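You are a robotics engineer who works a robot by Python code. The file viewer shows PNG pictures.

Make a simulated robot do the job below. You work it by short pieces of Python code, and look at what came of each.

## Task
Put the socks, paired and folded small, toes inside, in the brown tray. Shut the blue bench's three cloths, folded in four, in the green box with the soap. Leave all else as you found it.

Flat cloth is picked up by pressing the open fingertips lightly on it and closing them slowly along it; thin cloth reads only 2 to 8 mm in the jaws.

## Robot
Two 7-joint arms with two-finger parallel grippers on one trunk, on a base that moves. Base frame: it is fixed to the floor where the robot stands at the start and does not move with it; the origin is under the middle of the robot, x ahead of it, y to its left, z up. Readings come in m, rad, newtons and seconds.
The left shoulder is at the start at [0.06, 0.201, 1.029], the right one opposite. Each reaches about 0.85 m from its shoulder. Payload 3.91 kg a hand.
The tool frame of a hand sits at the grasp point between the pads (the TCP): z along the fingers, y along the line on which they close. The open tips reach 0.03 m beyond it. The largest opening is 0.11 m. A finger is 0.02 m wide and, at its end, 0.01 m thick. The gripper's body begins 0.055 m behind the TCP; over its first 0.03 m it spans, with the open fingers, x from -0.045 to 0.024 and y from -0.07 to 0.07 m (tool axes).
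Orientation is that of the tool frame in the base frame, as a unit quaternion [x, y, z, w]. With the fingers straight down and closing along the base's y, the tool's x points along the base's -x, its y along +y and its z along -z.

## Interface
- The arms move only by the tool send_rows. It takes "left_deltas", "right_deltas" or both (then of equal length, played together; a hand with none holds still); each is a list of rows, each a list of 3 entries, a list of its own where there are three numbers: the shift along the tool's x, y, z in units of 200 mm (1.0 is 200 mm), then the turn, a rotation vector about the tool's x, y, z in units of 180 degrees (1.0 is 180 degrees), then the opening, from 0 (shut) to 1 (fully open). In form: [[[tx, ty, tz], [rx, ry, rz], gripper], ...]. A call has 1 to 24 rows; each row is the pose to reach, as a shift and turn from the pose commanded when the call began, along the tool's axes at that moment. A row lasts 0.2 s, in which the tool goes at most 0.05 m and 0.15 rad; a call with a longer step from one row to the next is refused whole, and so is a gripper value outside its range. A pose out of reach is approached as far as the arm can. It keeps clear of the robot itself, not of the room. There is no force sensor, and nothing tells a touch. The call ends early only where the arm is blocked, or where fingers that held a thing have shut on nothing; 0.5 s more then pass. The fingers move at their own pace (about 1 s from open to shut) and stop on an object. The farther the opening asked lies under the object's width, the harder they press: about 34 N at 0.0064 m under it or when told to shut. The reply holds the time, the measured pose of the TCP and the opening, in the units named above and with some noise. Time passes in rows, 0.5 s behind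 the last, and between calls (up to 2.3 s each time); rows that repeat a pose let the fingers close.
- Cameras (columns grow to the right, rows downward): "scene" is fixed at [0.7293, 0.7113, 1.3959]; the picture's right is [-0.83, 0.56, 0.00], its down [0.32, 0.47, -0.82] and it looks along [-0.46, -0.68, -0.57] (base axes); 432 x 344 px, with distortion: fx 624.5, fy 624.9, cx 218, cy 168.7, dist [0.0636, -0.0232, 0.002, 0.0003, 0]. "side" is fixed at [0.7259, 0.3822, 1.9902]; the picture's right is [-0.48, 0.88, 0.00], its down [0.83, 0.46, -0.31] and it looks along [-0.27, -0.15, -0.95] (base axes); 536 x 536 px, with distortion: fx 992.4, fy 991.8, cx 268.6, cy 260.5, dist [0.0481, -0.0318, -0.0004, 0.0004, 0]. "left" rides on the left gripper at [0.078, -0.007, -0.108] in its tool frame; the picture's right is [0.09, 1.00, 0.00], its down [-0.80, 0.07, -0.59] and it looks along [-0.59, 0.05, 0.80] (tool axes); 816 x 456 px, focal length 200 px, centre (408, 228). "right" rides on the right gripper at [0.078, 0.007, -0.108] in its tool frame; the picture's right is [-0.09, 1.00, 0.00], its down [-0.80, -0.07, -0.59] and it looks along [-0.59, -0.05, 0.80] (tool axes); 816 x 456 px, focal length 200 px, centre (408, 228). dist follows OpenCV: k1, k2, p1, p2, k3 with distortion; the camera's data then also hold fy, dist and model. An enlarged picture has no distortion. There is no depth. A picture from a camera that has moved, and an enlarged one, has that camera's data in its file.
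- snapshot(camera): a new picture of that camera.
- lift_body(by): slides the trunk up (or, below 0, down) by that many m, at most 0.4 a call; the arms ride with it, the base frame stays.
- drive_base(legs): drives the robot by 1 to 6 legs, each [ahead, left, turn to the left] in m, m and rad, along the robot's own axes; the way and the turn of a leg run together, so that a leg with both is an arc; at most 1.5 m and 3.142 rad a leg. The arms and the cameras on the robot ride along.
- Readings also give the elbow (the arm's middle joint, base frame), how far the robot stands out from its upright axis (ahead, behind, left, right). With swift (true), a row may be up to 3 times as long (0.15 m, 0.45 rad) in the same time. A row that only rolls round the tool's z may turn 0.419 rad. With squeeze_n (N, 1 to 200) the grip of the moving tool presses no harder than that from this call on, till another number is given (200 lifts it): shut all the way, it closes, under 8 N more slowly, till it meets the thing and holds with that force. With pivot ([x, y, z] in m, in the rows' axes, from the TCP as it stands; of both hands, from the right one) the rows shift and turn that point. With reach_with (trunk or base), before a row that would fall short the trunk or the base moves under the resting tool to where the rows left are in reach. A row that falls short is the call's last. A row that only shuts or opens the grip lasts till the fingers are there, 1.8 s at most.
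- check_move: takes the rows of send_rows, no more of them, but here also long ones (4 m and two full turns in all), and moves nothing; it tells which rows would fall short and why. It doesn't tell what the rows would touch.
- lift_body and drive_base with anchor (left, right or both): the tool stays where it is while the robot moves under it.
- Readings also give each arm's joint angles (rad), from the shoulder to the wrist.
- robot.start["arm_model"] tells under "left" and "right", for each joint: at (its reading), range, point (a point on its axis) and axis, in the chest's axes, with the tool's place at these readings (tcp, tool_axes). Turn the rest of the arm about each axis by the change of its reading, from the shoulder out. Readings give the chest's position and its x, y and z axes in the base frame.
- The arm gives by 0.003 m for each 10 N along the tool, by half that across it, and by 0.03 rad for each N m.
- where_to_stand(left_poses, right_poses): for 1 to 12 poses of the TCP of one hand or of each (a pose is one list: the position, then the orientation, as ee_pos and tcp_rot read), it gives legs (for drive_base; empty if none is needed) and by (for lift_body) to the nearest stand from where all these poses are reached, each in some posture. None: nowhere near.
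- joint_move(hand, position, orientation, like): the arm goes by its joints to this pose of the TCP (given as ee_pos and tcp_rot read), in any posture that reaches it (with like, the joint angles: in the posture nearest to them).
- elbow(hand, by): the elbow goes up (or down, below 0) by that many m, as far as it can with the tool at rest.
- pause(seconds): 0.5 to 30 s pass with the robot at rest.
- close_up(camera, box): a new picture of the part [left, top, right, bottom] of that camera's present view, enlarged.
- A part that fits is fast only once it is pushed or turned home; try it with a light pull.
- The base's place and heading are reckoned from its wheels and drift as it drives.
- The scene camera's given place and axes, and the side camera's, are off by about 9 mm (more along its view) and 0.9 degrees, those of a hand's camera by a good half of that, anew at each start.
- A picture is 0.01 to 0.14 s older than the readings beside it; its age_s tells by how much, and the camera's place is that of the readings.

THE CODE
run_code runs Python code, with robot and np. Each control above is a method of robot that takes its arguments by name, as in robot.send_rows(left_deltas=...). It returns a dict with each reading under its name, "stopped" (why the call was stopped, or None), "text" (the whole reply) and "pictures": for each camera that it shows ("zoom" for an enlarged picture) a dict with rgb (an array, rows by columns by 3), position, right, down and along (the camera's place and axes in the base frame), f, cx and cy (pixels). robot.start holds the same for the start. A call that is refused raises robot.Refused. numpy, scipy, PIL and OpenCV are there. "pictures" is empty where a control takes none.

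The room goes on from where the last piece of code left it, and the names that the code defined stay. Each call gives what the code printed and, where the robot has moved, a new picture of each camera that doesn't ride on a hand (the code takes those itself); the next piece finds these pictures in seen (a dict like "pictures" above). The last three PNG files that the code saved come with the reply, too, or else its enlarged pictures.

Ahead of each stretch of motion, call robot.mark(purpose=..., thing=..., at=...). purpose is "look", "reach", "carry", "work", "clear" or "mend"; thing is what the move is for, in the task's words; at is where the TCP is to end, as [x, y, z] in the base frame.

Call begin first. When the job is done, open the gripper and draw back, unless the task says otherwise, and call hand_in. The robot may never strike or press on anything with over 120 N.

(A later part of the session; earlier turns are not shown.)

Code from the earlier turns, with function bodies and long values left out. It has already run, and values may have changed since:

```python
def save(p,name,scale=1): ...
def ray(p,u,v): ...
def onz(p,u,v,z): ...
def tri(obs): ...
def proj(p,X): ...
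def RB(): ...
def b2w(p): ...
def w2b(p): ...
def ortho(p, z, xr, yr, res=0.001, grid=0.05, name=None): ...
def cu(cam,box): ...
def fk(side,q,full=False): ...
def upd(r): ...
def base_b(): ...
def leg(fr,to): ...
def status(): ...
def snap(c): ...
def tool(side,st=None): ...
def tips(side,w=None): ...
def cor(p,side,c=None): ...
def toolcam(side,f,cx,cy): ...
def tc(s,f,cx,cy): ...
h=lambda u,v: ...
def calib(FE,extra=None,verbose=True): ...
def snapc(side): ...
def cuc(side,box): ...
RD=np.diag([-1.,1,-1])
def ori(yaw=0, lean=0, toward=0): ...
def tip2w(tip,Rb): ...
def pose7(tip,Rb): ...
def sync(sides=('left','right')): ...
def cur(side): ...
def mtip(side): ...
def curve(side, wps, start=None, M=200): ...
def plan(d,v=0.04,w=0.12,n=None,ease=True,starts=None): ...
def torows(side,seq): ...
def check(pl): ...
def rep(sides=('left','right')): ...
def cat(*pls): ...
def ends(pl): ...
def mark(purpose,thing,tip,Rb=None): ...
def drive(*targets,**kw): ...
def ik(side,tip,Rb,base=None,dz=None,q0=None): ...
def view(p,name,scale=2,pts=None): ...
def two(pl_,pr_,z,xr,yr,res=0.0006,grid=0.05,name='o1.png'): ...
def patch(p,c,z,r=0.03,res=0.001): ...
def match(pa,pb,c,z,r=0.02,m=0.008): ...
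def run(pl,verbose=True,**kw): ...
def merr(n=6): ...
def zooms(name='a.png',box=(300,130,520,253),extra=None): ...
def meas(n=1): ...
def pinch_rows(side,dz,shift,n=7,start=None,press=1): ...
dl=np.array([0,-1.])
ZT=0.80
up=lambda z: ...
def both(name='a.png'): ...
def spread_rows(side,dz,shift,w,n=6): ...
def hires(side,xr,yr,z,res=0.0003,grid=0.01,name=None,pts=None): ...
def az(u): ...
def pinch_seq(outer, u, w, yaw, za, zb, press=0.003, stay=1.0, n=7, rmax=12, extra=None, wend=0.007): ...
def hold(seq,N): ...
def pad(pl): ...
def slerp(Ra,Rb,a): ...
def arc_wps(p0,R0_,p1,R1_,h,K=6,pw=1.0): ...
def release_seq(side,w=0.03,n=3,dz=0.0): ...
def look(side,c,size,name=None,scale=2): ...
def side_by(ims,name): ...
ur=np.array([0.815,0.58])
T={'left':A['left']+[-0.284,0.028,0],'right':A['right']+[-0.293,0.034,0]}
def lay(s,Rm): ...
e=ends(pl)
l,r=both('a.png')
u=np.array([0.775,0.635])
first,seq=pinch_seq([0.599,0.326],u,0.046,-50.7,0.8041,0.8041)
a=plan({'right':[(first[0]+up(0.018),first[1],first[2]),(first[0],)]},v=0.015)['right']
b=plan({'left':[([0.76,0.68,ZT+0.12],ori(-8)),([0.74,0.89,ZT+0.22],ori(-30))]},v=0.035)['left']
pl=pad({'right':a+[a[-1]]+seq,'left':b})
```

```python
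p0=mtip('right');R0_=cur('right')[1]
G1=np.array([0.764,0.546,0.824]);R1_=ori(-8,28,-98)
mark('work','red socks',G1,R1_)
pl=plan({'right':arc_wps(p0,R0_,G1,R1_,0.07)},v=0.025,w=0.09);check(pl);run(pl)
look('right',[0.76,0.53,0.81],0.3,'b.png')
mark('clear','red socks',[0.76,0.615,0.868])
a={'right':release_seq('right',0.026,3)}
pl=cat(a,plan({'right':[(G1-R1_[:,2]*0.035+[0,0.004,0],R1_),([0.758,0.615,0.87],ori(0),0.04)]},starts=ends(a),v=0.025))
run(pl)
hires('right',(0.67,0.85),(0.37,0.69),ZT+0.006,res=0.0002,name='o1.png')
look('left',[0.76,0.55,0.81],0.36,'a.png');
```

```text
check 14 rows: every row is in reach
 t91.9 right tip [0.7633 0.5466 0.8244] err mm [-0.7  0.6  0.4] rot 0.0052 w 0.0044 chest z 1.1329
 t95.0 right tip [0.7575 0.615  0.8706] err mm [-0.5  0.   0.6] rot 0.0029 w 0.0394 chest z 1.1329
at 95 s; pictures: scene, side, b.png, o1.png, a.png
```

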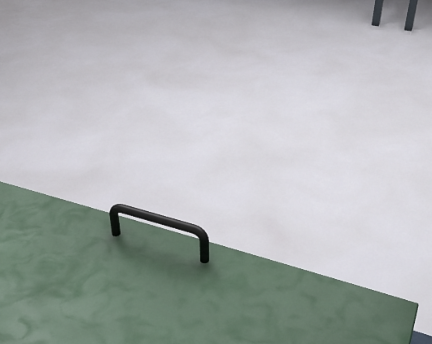

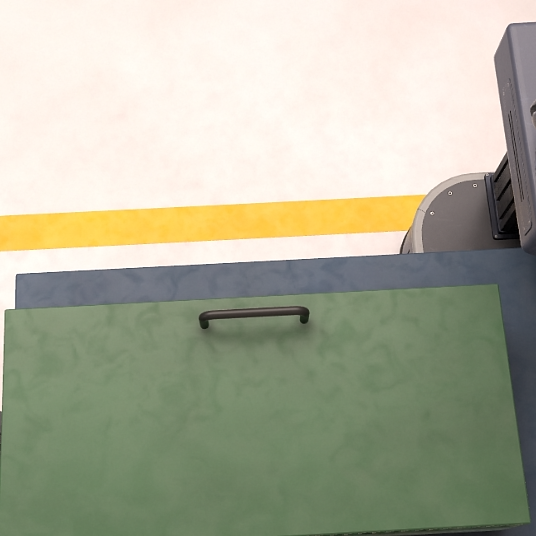

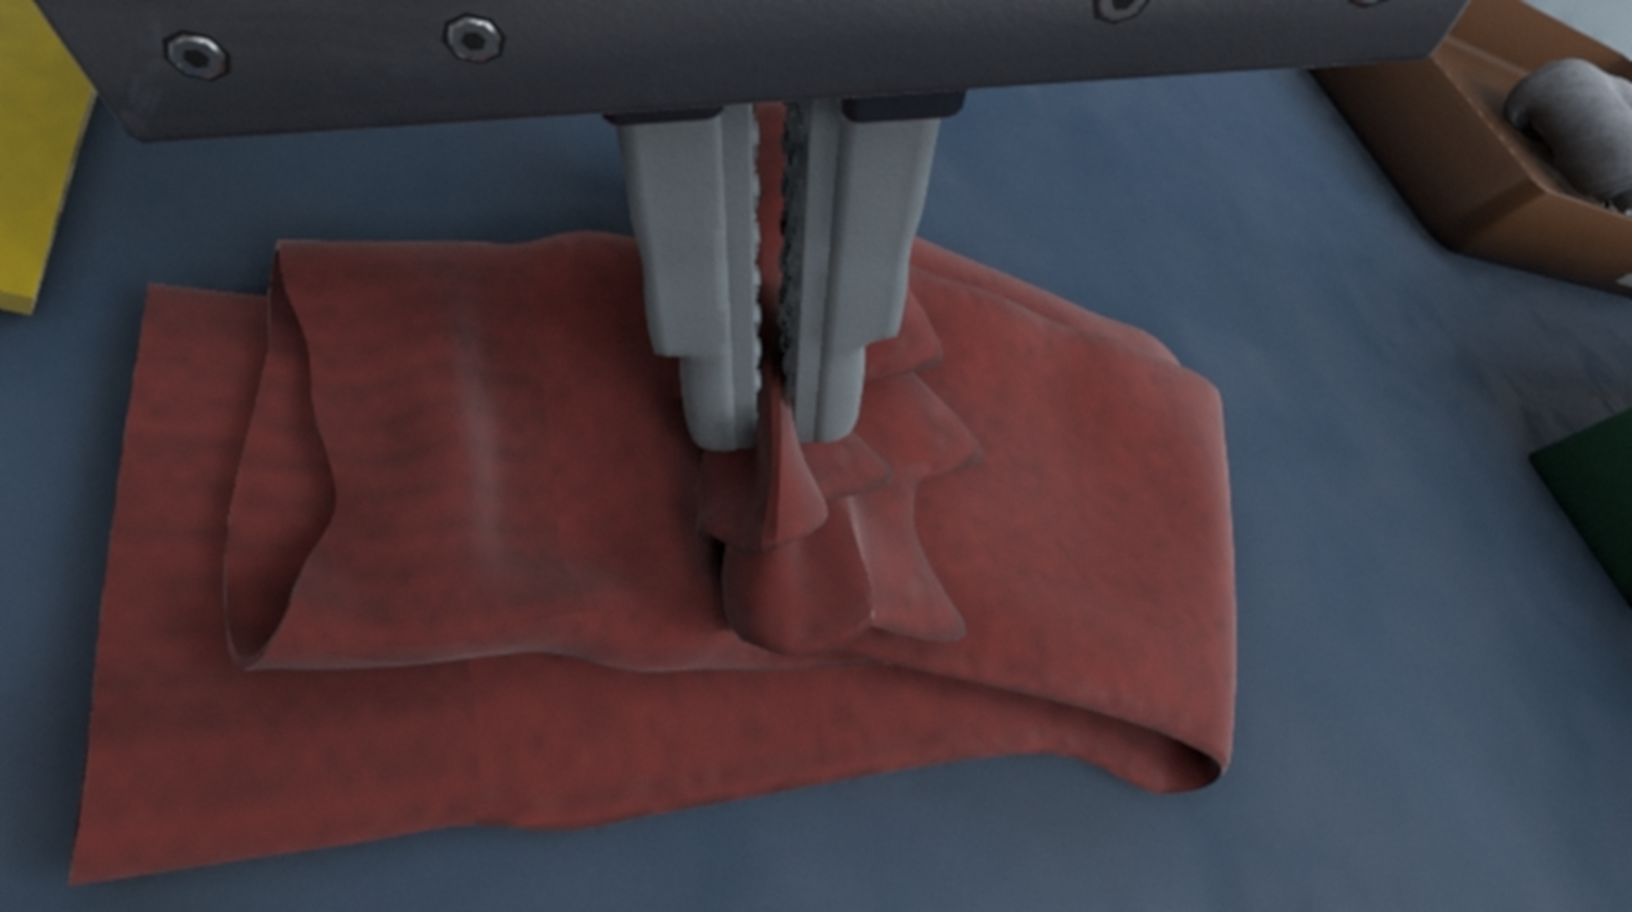

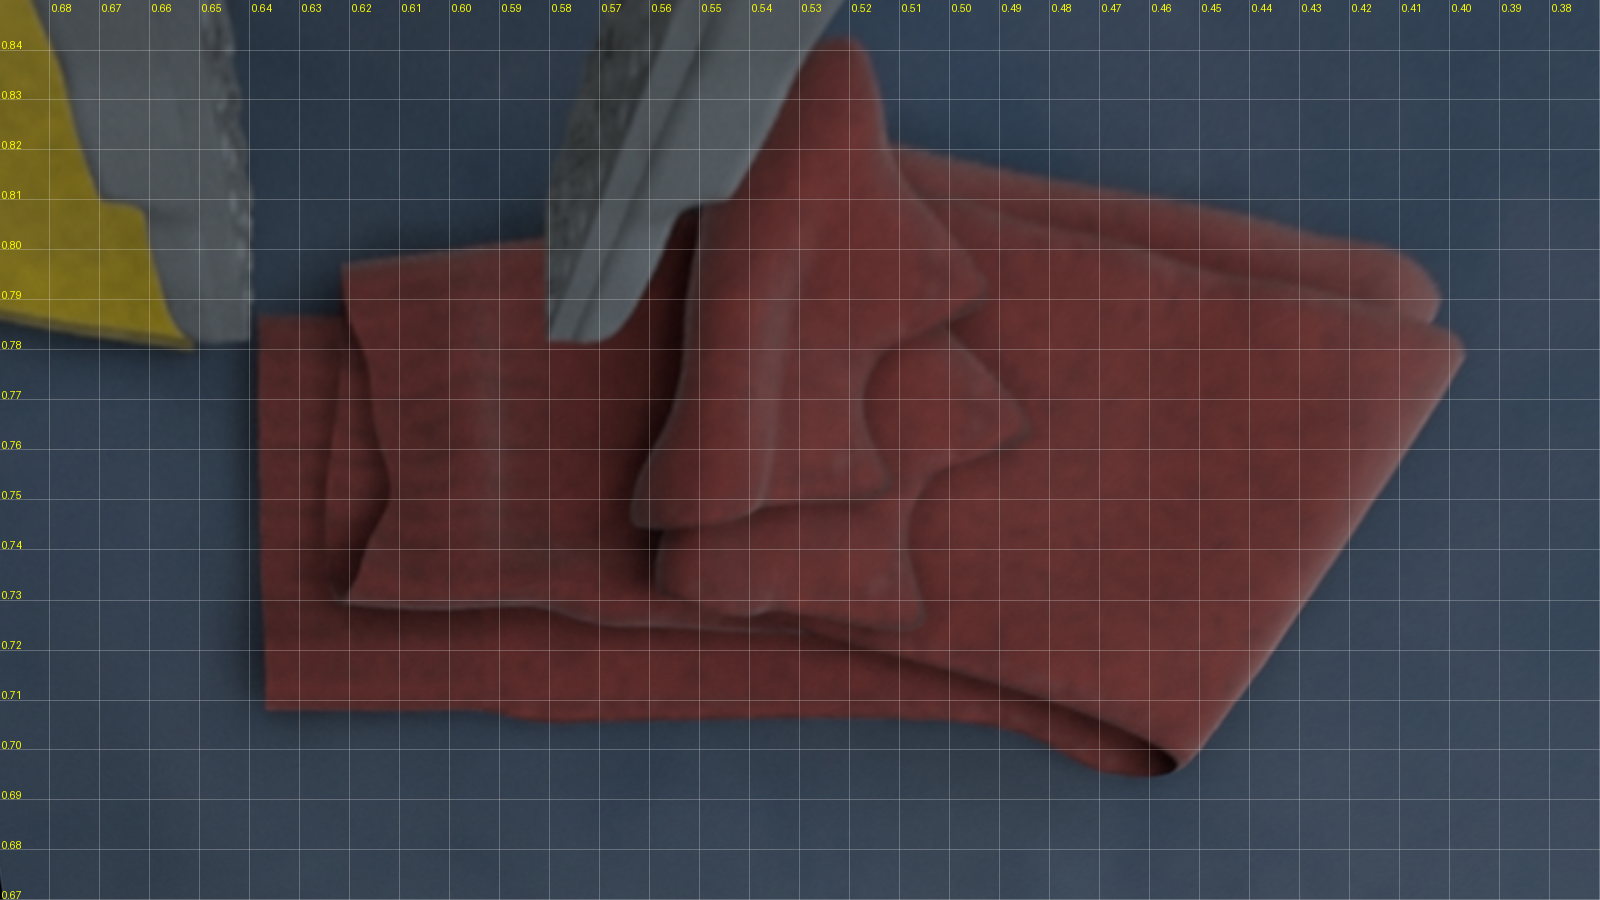

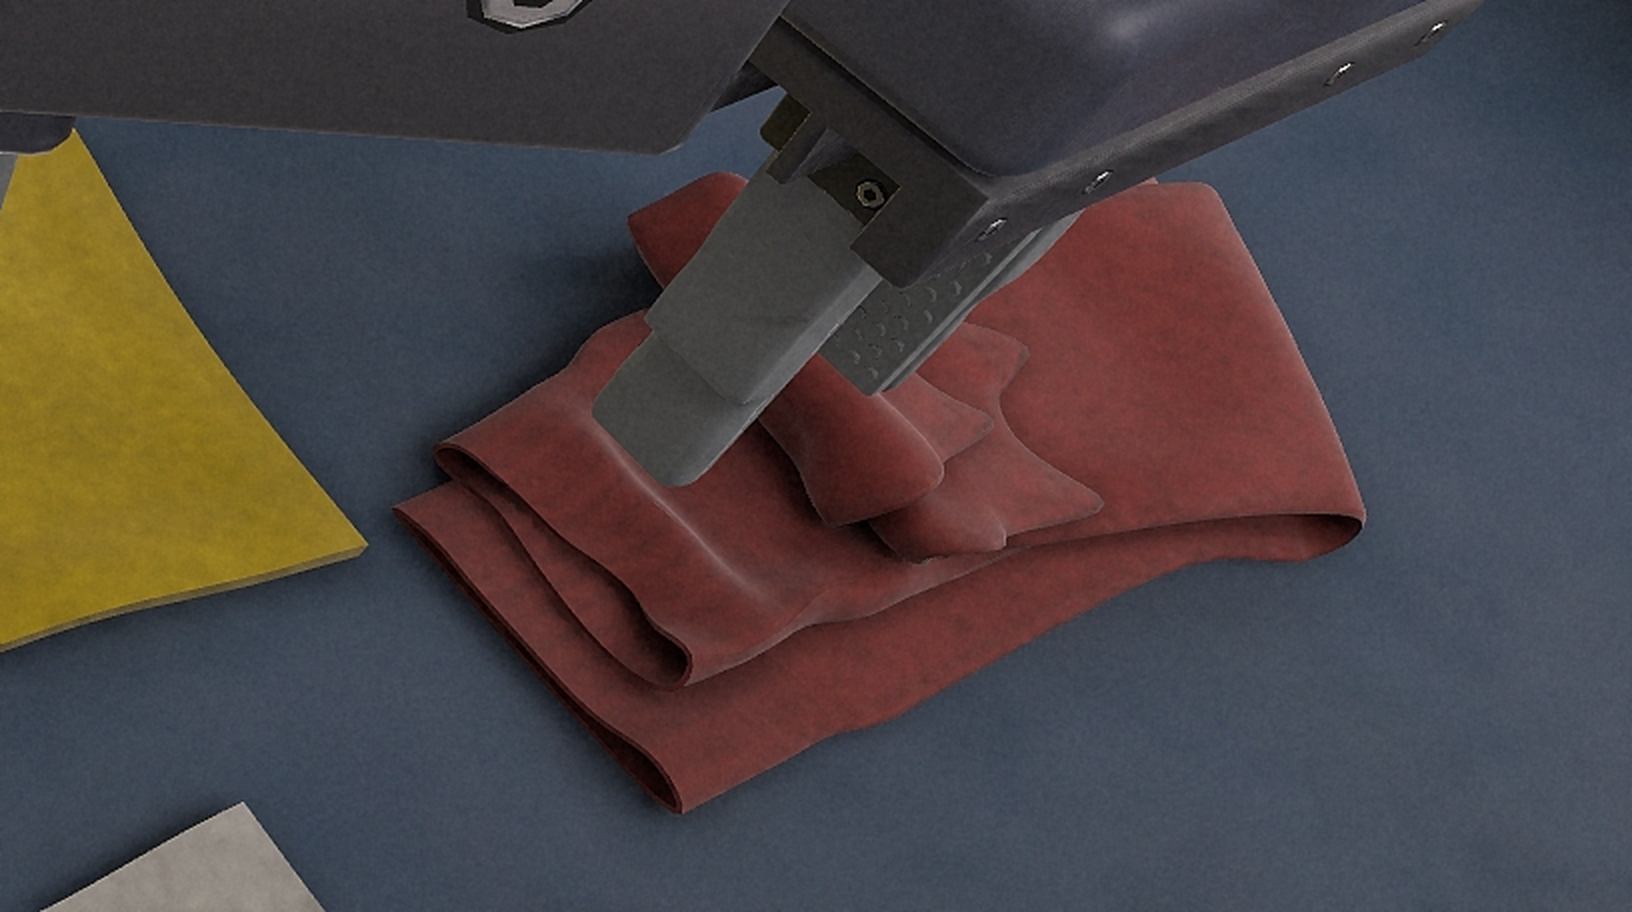

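```python
first,seq=pinch_seq([0.756,0.6325],[0,-1],0.040,0,0.8024,0.8042)
mark('reach','red socks',seq[-1][0])
a=plan({'right':[(first[0]+up(0.022),first[1],first[2]),(first[0],)]},v=0.02)['right']
run({'right':a+[a[-1]]+seq})
look('right',[0.76,0.57,0.81],0.24,'a.png')
p0=mtip('right');R0_=cur('right')[1]
G2=np.array([0.766,0.460,0.834]);R2_=ori(3,38,93)
W=arc_wps(p0,R0_,G2,R2_,0.048)
mark('work','red socks',G2,R2_)
run(plan({'right':W},v=0.02,w=0.09))
look('right',[0.76,0.49,0.82],0.26,'b.png');look('left',[0.76,0.49,0.82],0.3,'c.png');
```

```text
t98.2 right tip [0.7565 0.5974 0.8038] err mm [0.5 1.4 3.1] rot 0.0081 w 0.0062 chest z 1.1329
 t100.9 right tip [0.7657 0.4596 0.8347] err mm [-0.3 -0.4  0.7] rot 0.0019 w 0.005 chest z 1.1329
at 101 s; pictures: scene, side, a.png, b.png, c.png
```

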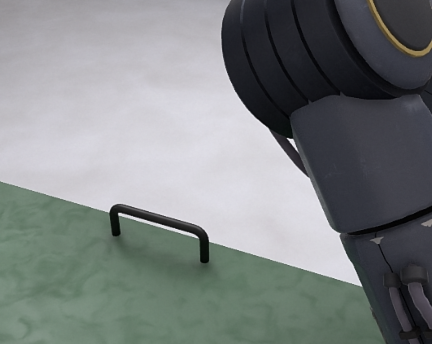

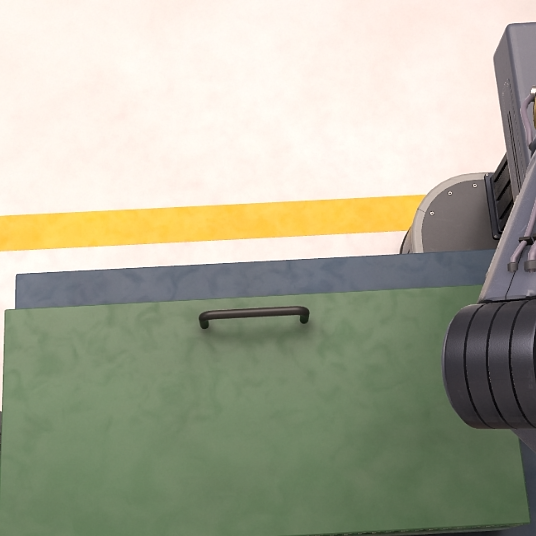

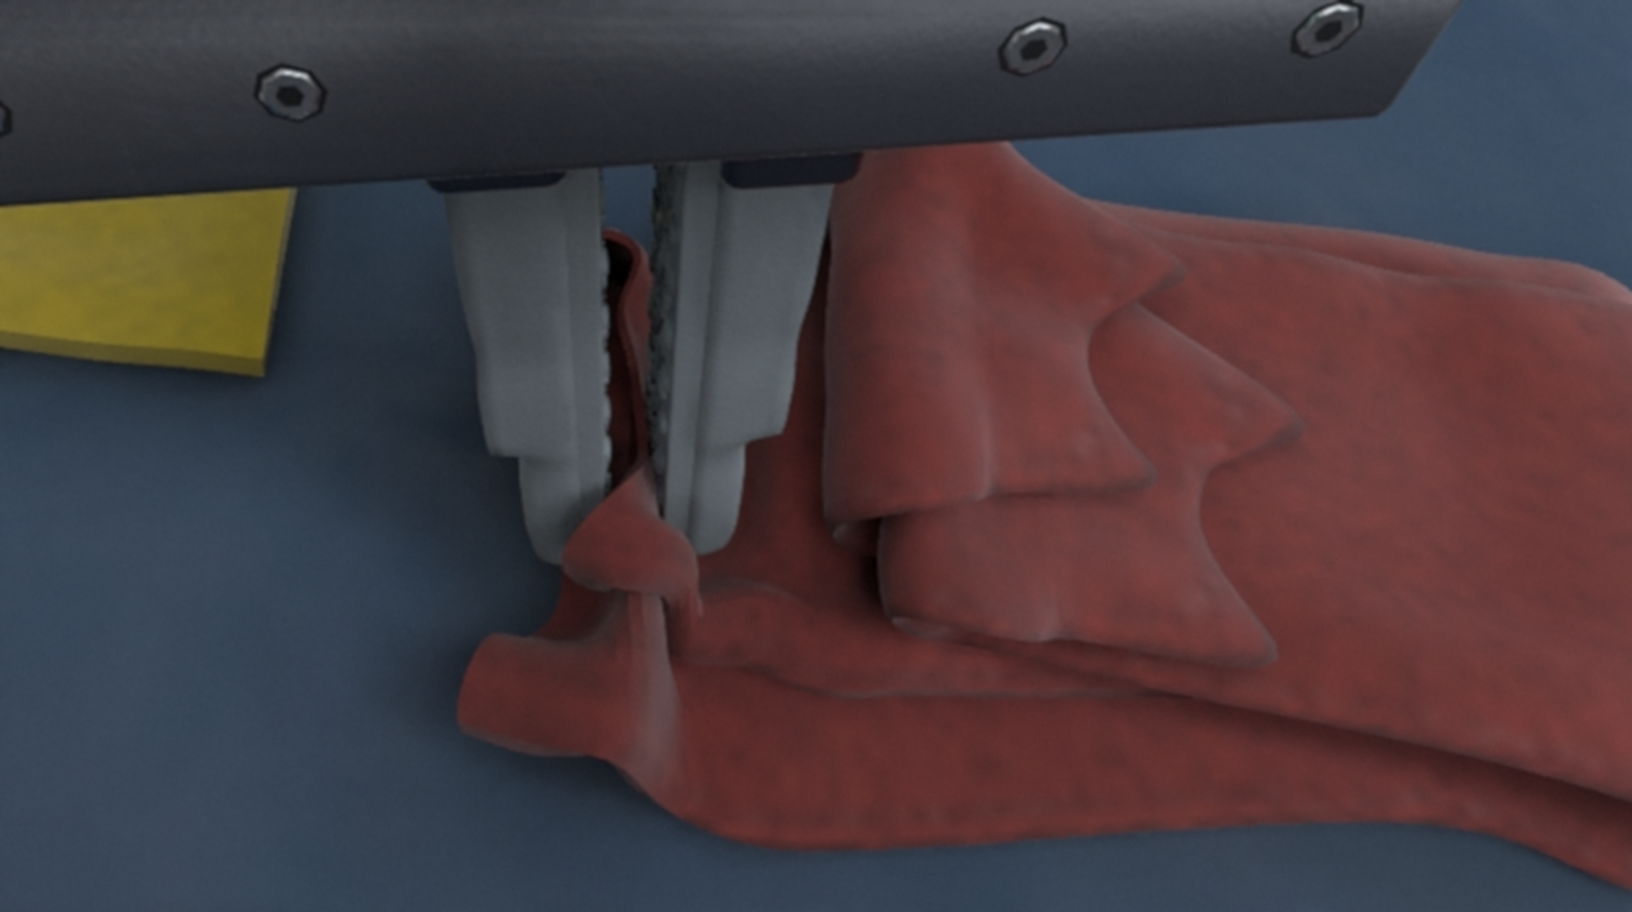

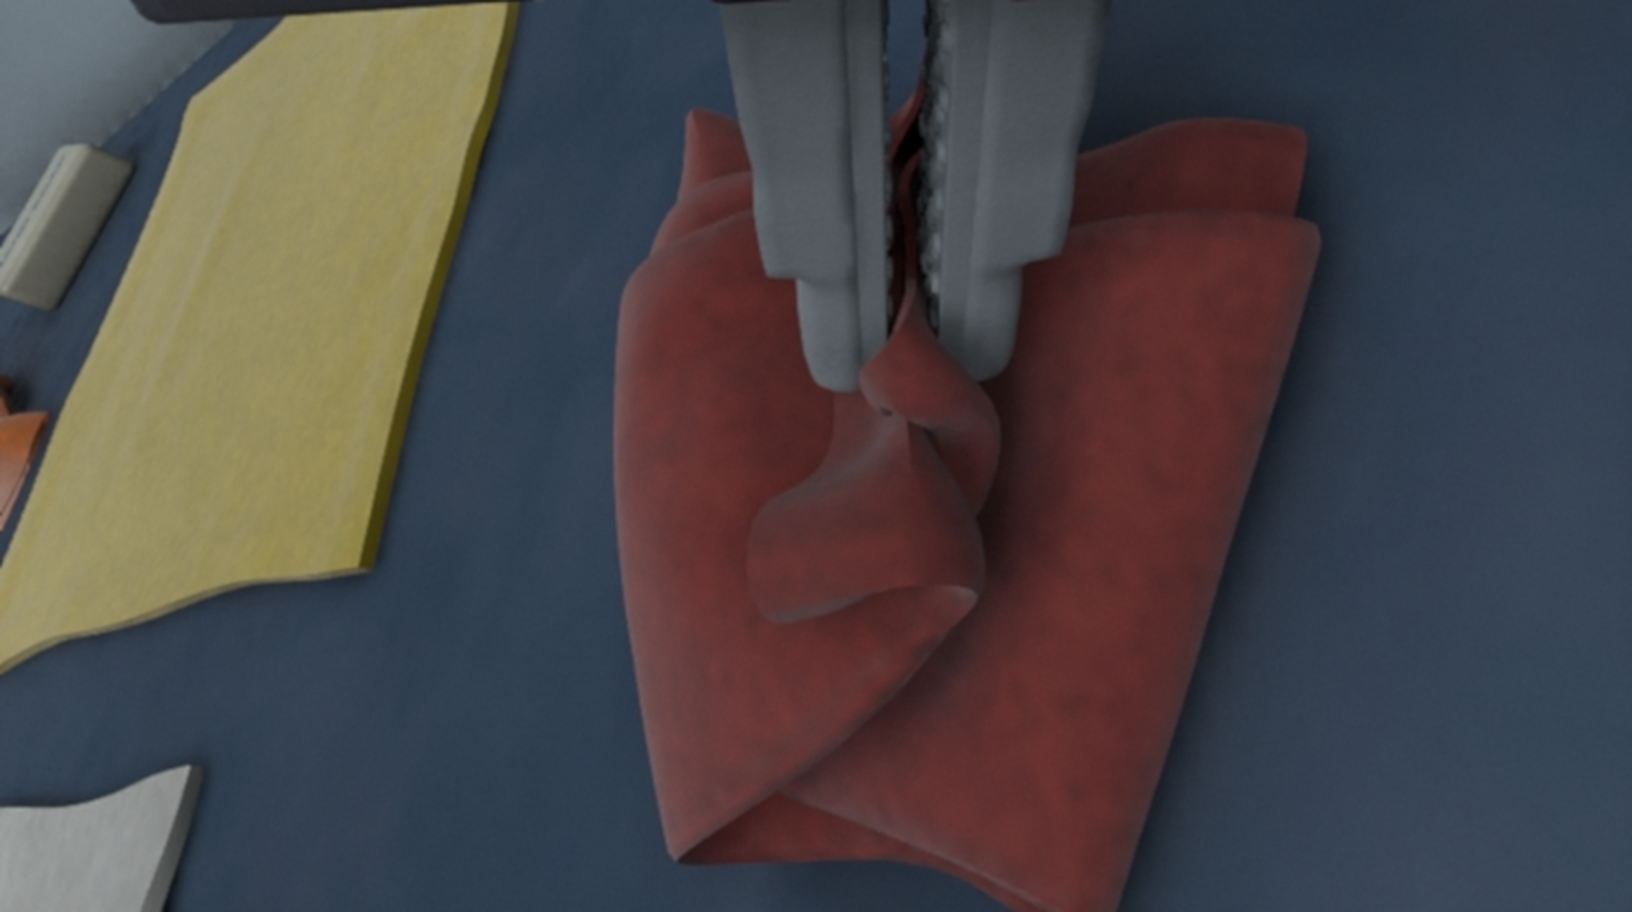

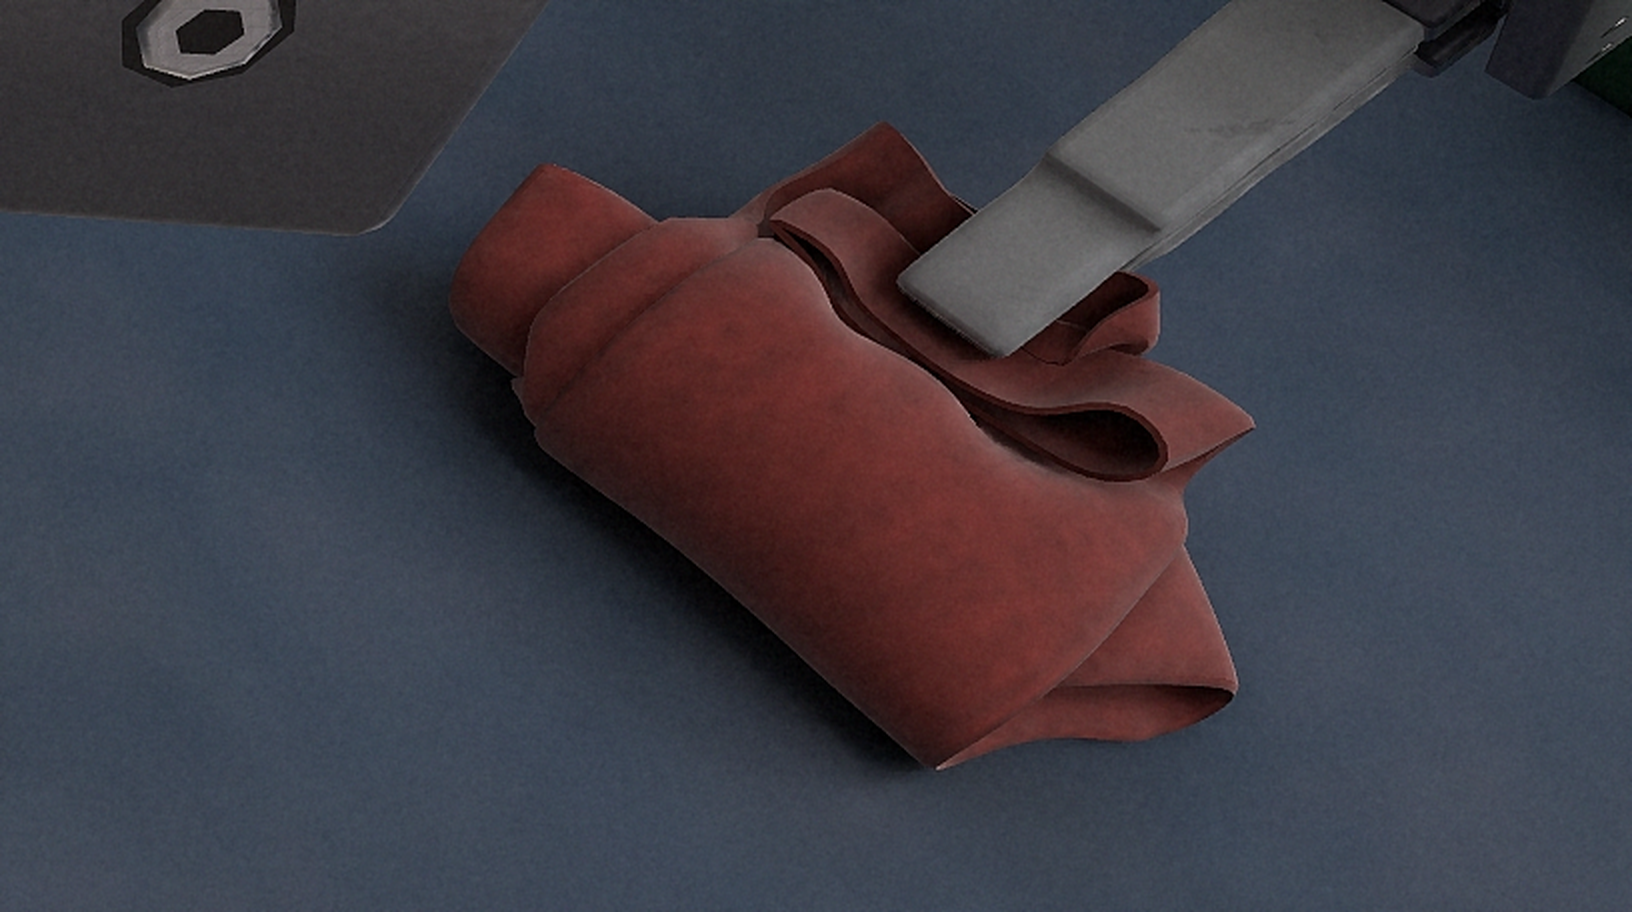

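```python
mark('clear','red socks',[0.76,0.47,0.89])
a={'right':release_seq('right',0.026,3)}
pl=cat(a,plan({'right':[(G2-R2_[:,2]*0.03+[0,-0.012,0],R2_),([0.76,0.47,0.89],ori(0,6,90),0.056)]},starts=ends(a),v=0.025))
run(pl)
hires('right',(0.67,0.86),(0.36,0.62),ZT+0.018,res=0.0002,name='o1.png')
look('right',[0.76,0.48,0.81],0.3,'a.png');look('left',[0.76,0.48,0.81],0.3,'b.png');
```

```text
t104.7 right tip [0.7599 0.4697 0.8902] err mm [-0.1 -0.3  0.2] rot 0.0031 w 0.057 chest z 1.1329
at 105 s; pictures: scene, side, o1.png, a.png, b.png
```

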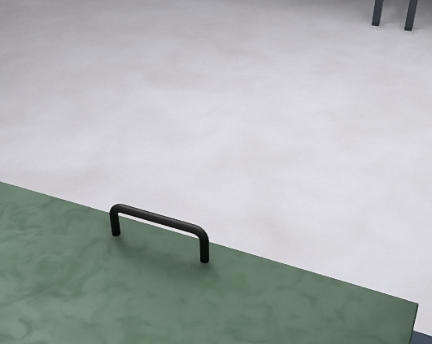

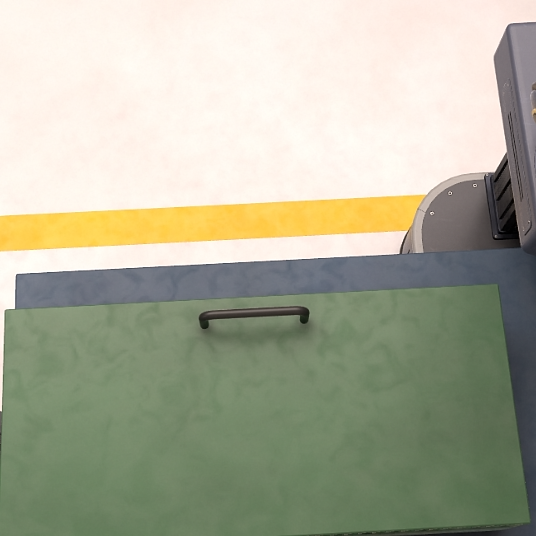

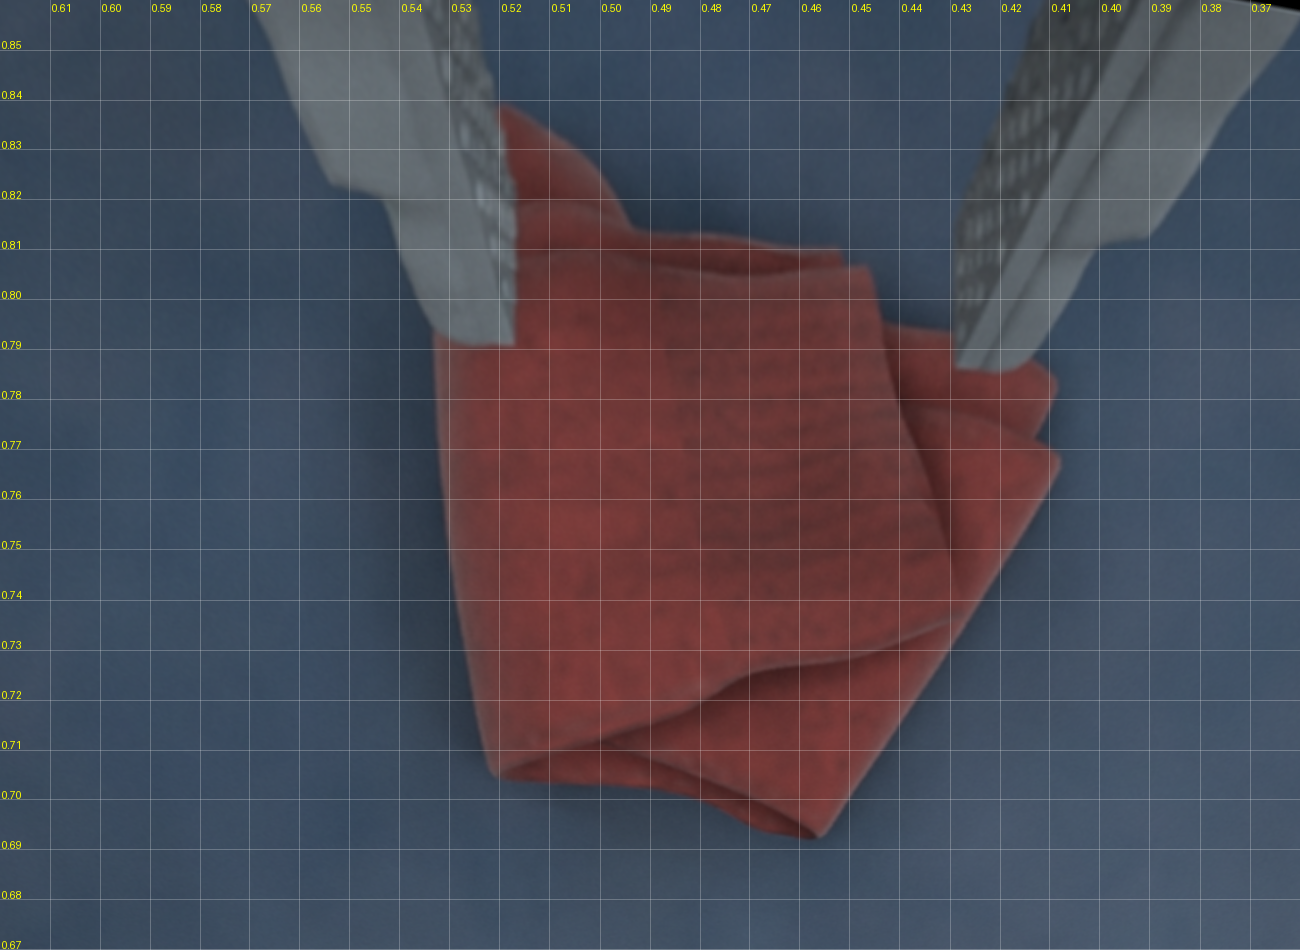

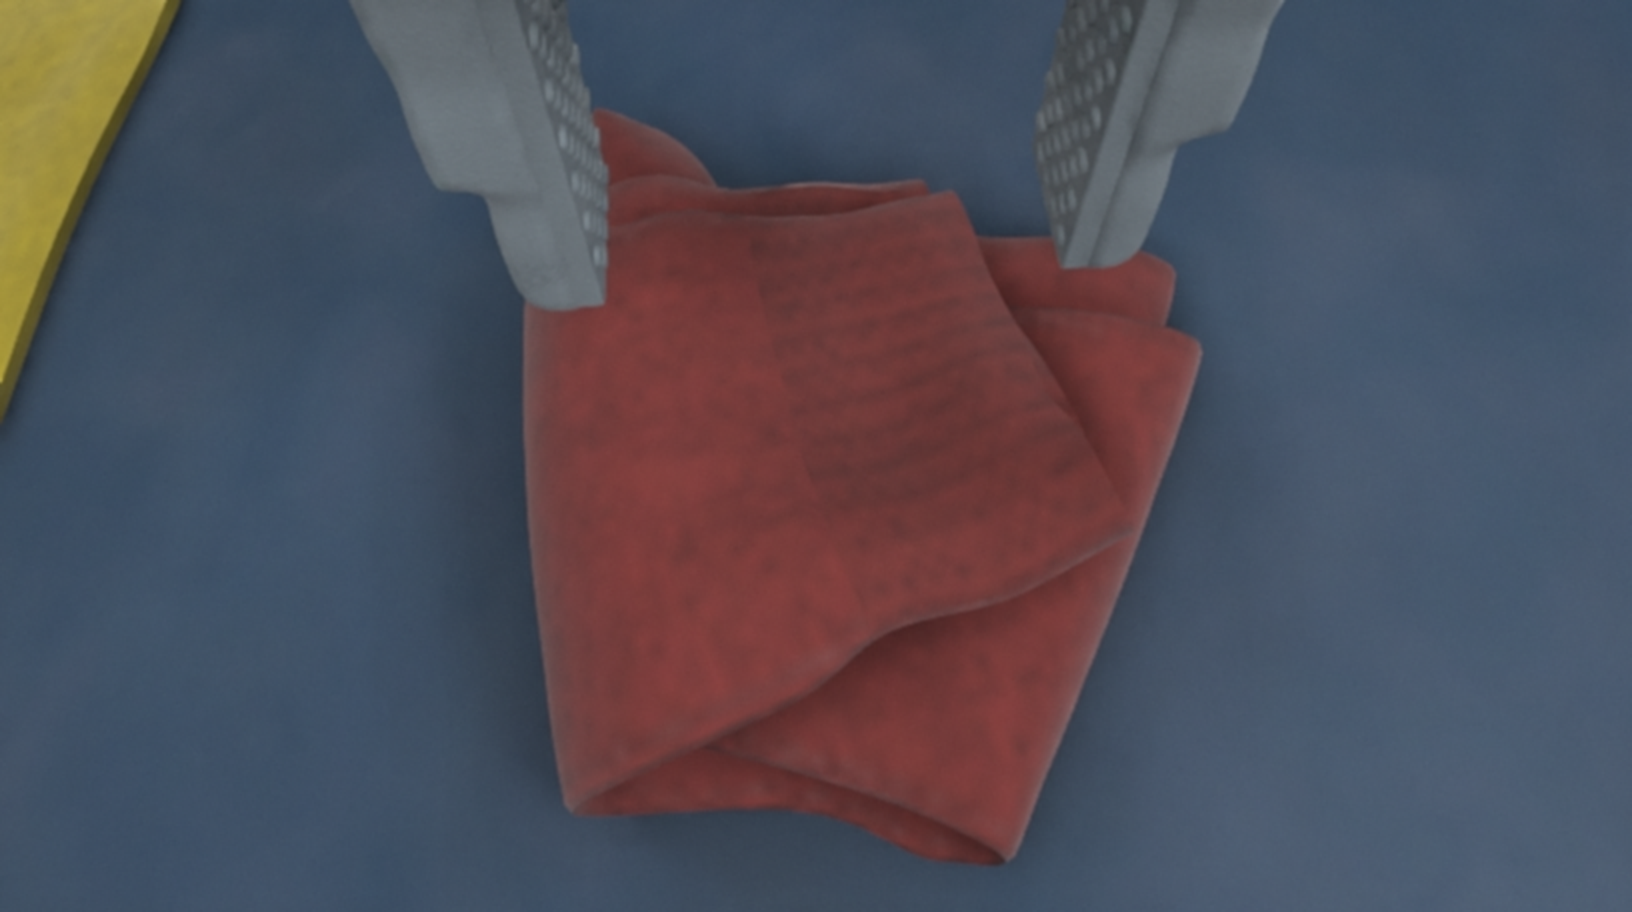

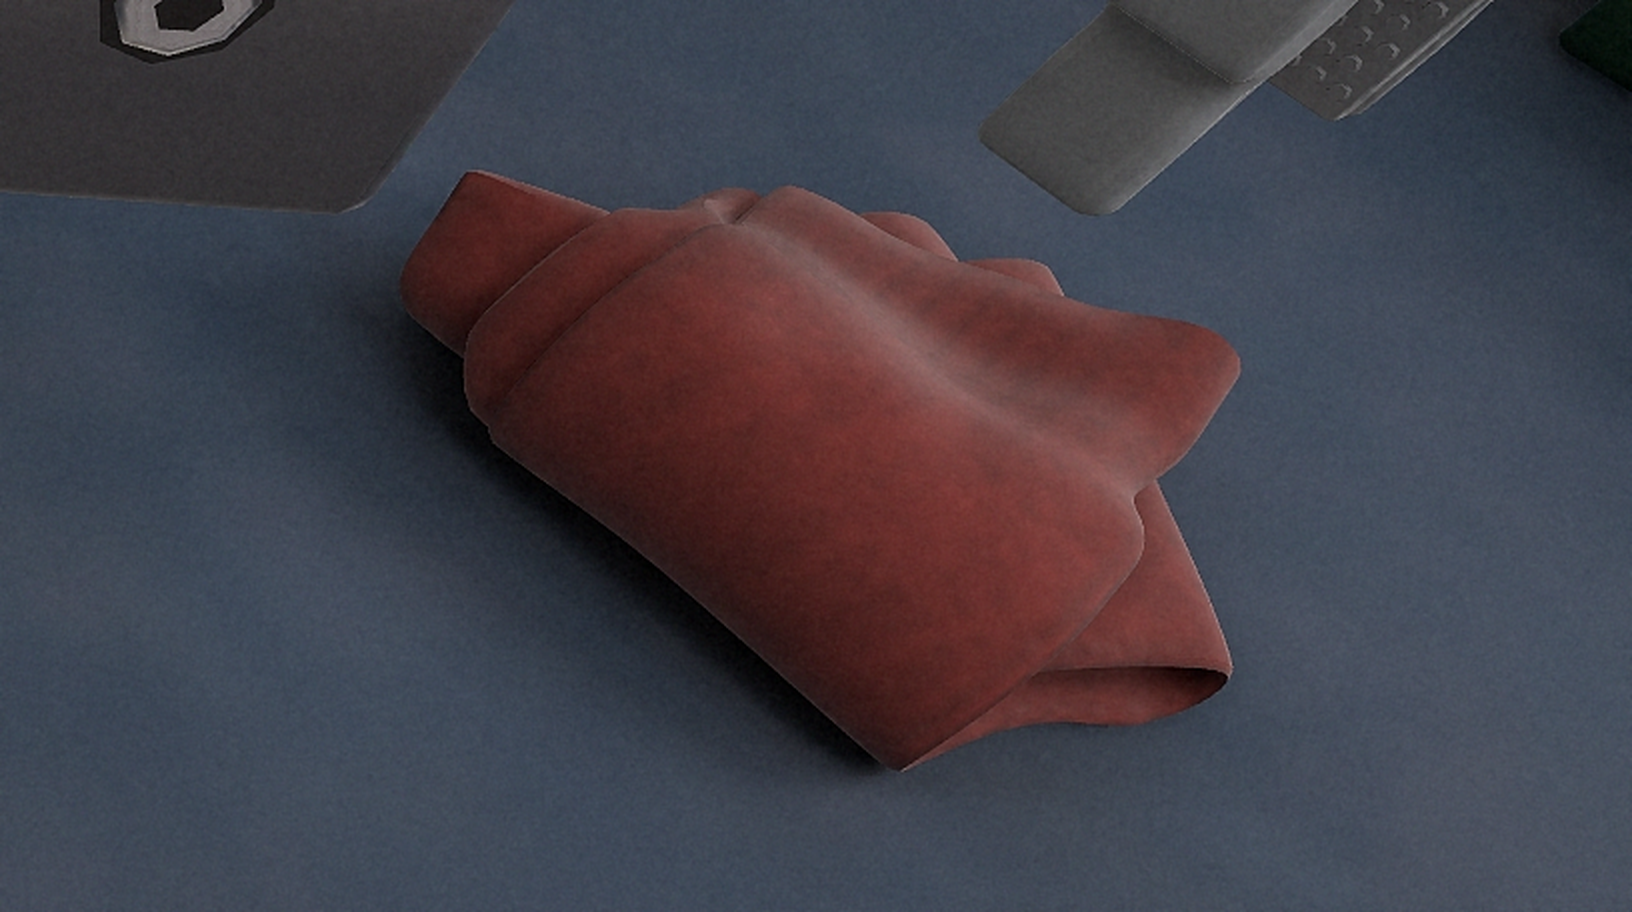

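```python
first,seq=pinch_seq([0.764,0.539],[0.1,-1],0.056,5.7,0.8005,0.814,press=0.003,rmax=28,wend=0.02)
mark('reach','red socks',seq[-1][0])
a=plan({'right':[(first[0]+up(0.045),first[1],first[2]),(first[0],)]},v=0.025)['right']
run({'right':a+[a[-1]]+seq+[seq[-1]]},squeeze_n=15)
look('right',[0.76,0.49,0.81],0.24,'a.png')
p,Rb=cur('right')
Rt=ori(0,8,0)@RD.T@ori(0,25,-90)
E=np.array([0.975,0.085,0.820])
mark('carry','red socks',E,Rt)
run(plan({'right':[(p+[0,-0.012,0.06],Rb),(p+[0.02,-0.04,0.135],Rb)]},v=0.03))
look('right',[0.78,0.46,0.92],0.26,'b.png');look('left',[0.78,0.46,0.92],0.3,'c.png');
```

```text
t108.8 right tip [0.7689 0.4945 0.8103] err mm [0.3 1.3 3.8] rot 0.0084 w 0.0252 chest z 1.133
 t110.7 right tip [0.7879 0.4534 0.942 ] err mm [-0.7  0.2  0.6] rot 0.0036 w 0.0176 chest z 1.1329
at 111 s; pictures: scene, side, a.png, b.png, c.png
```

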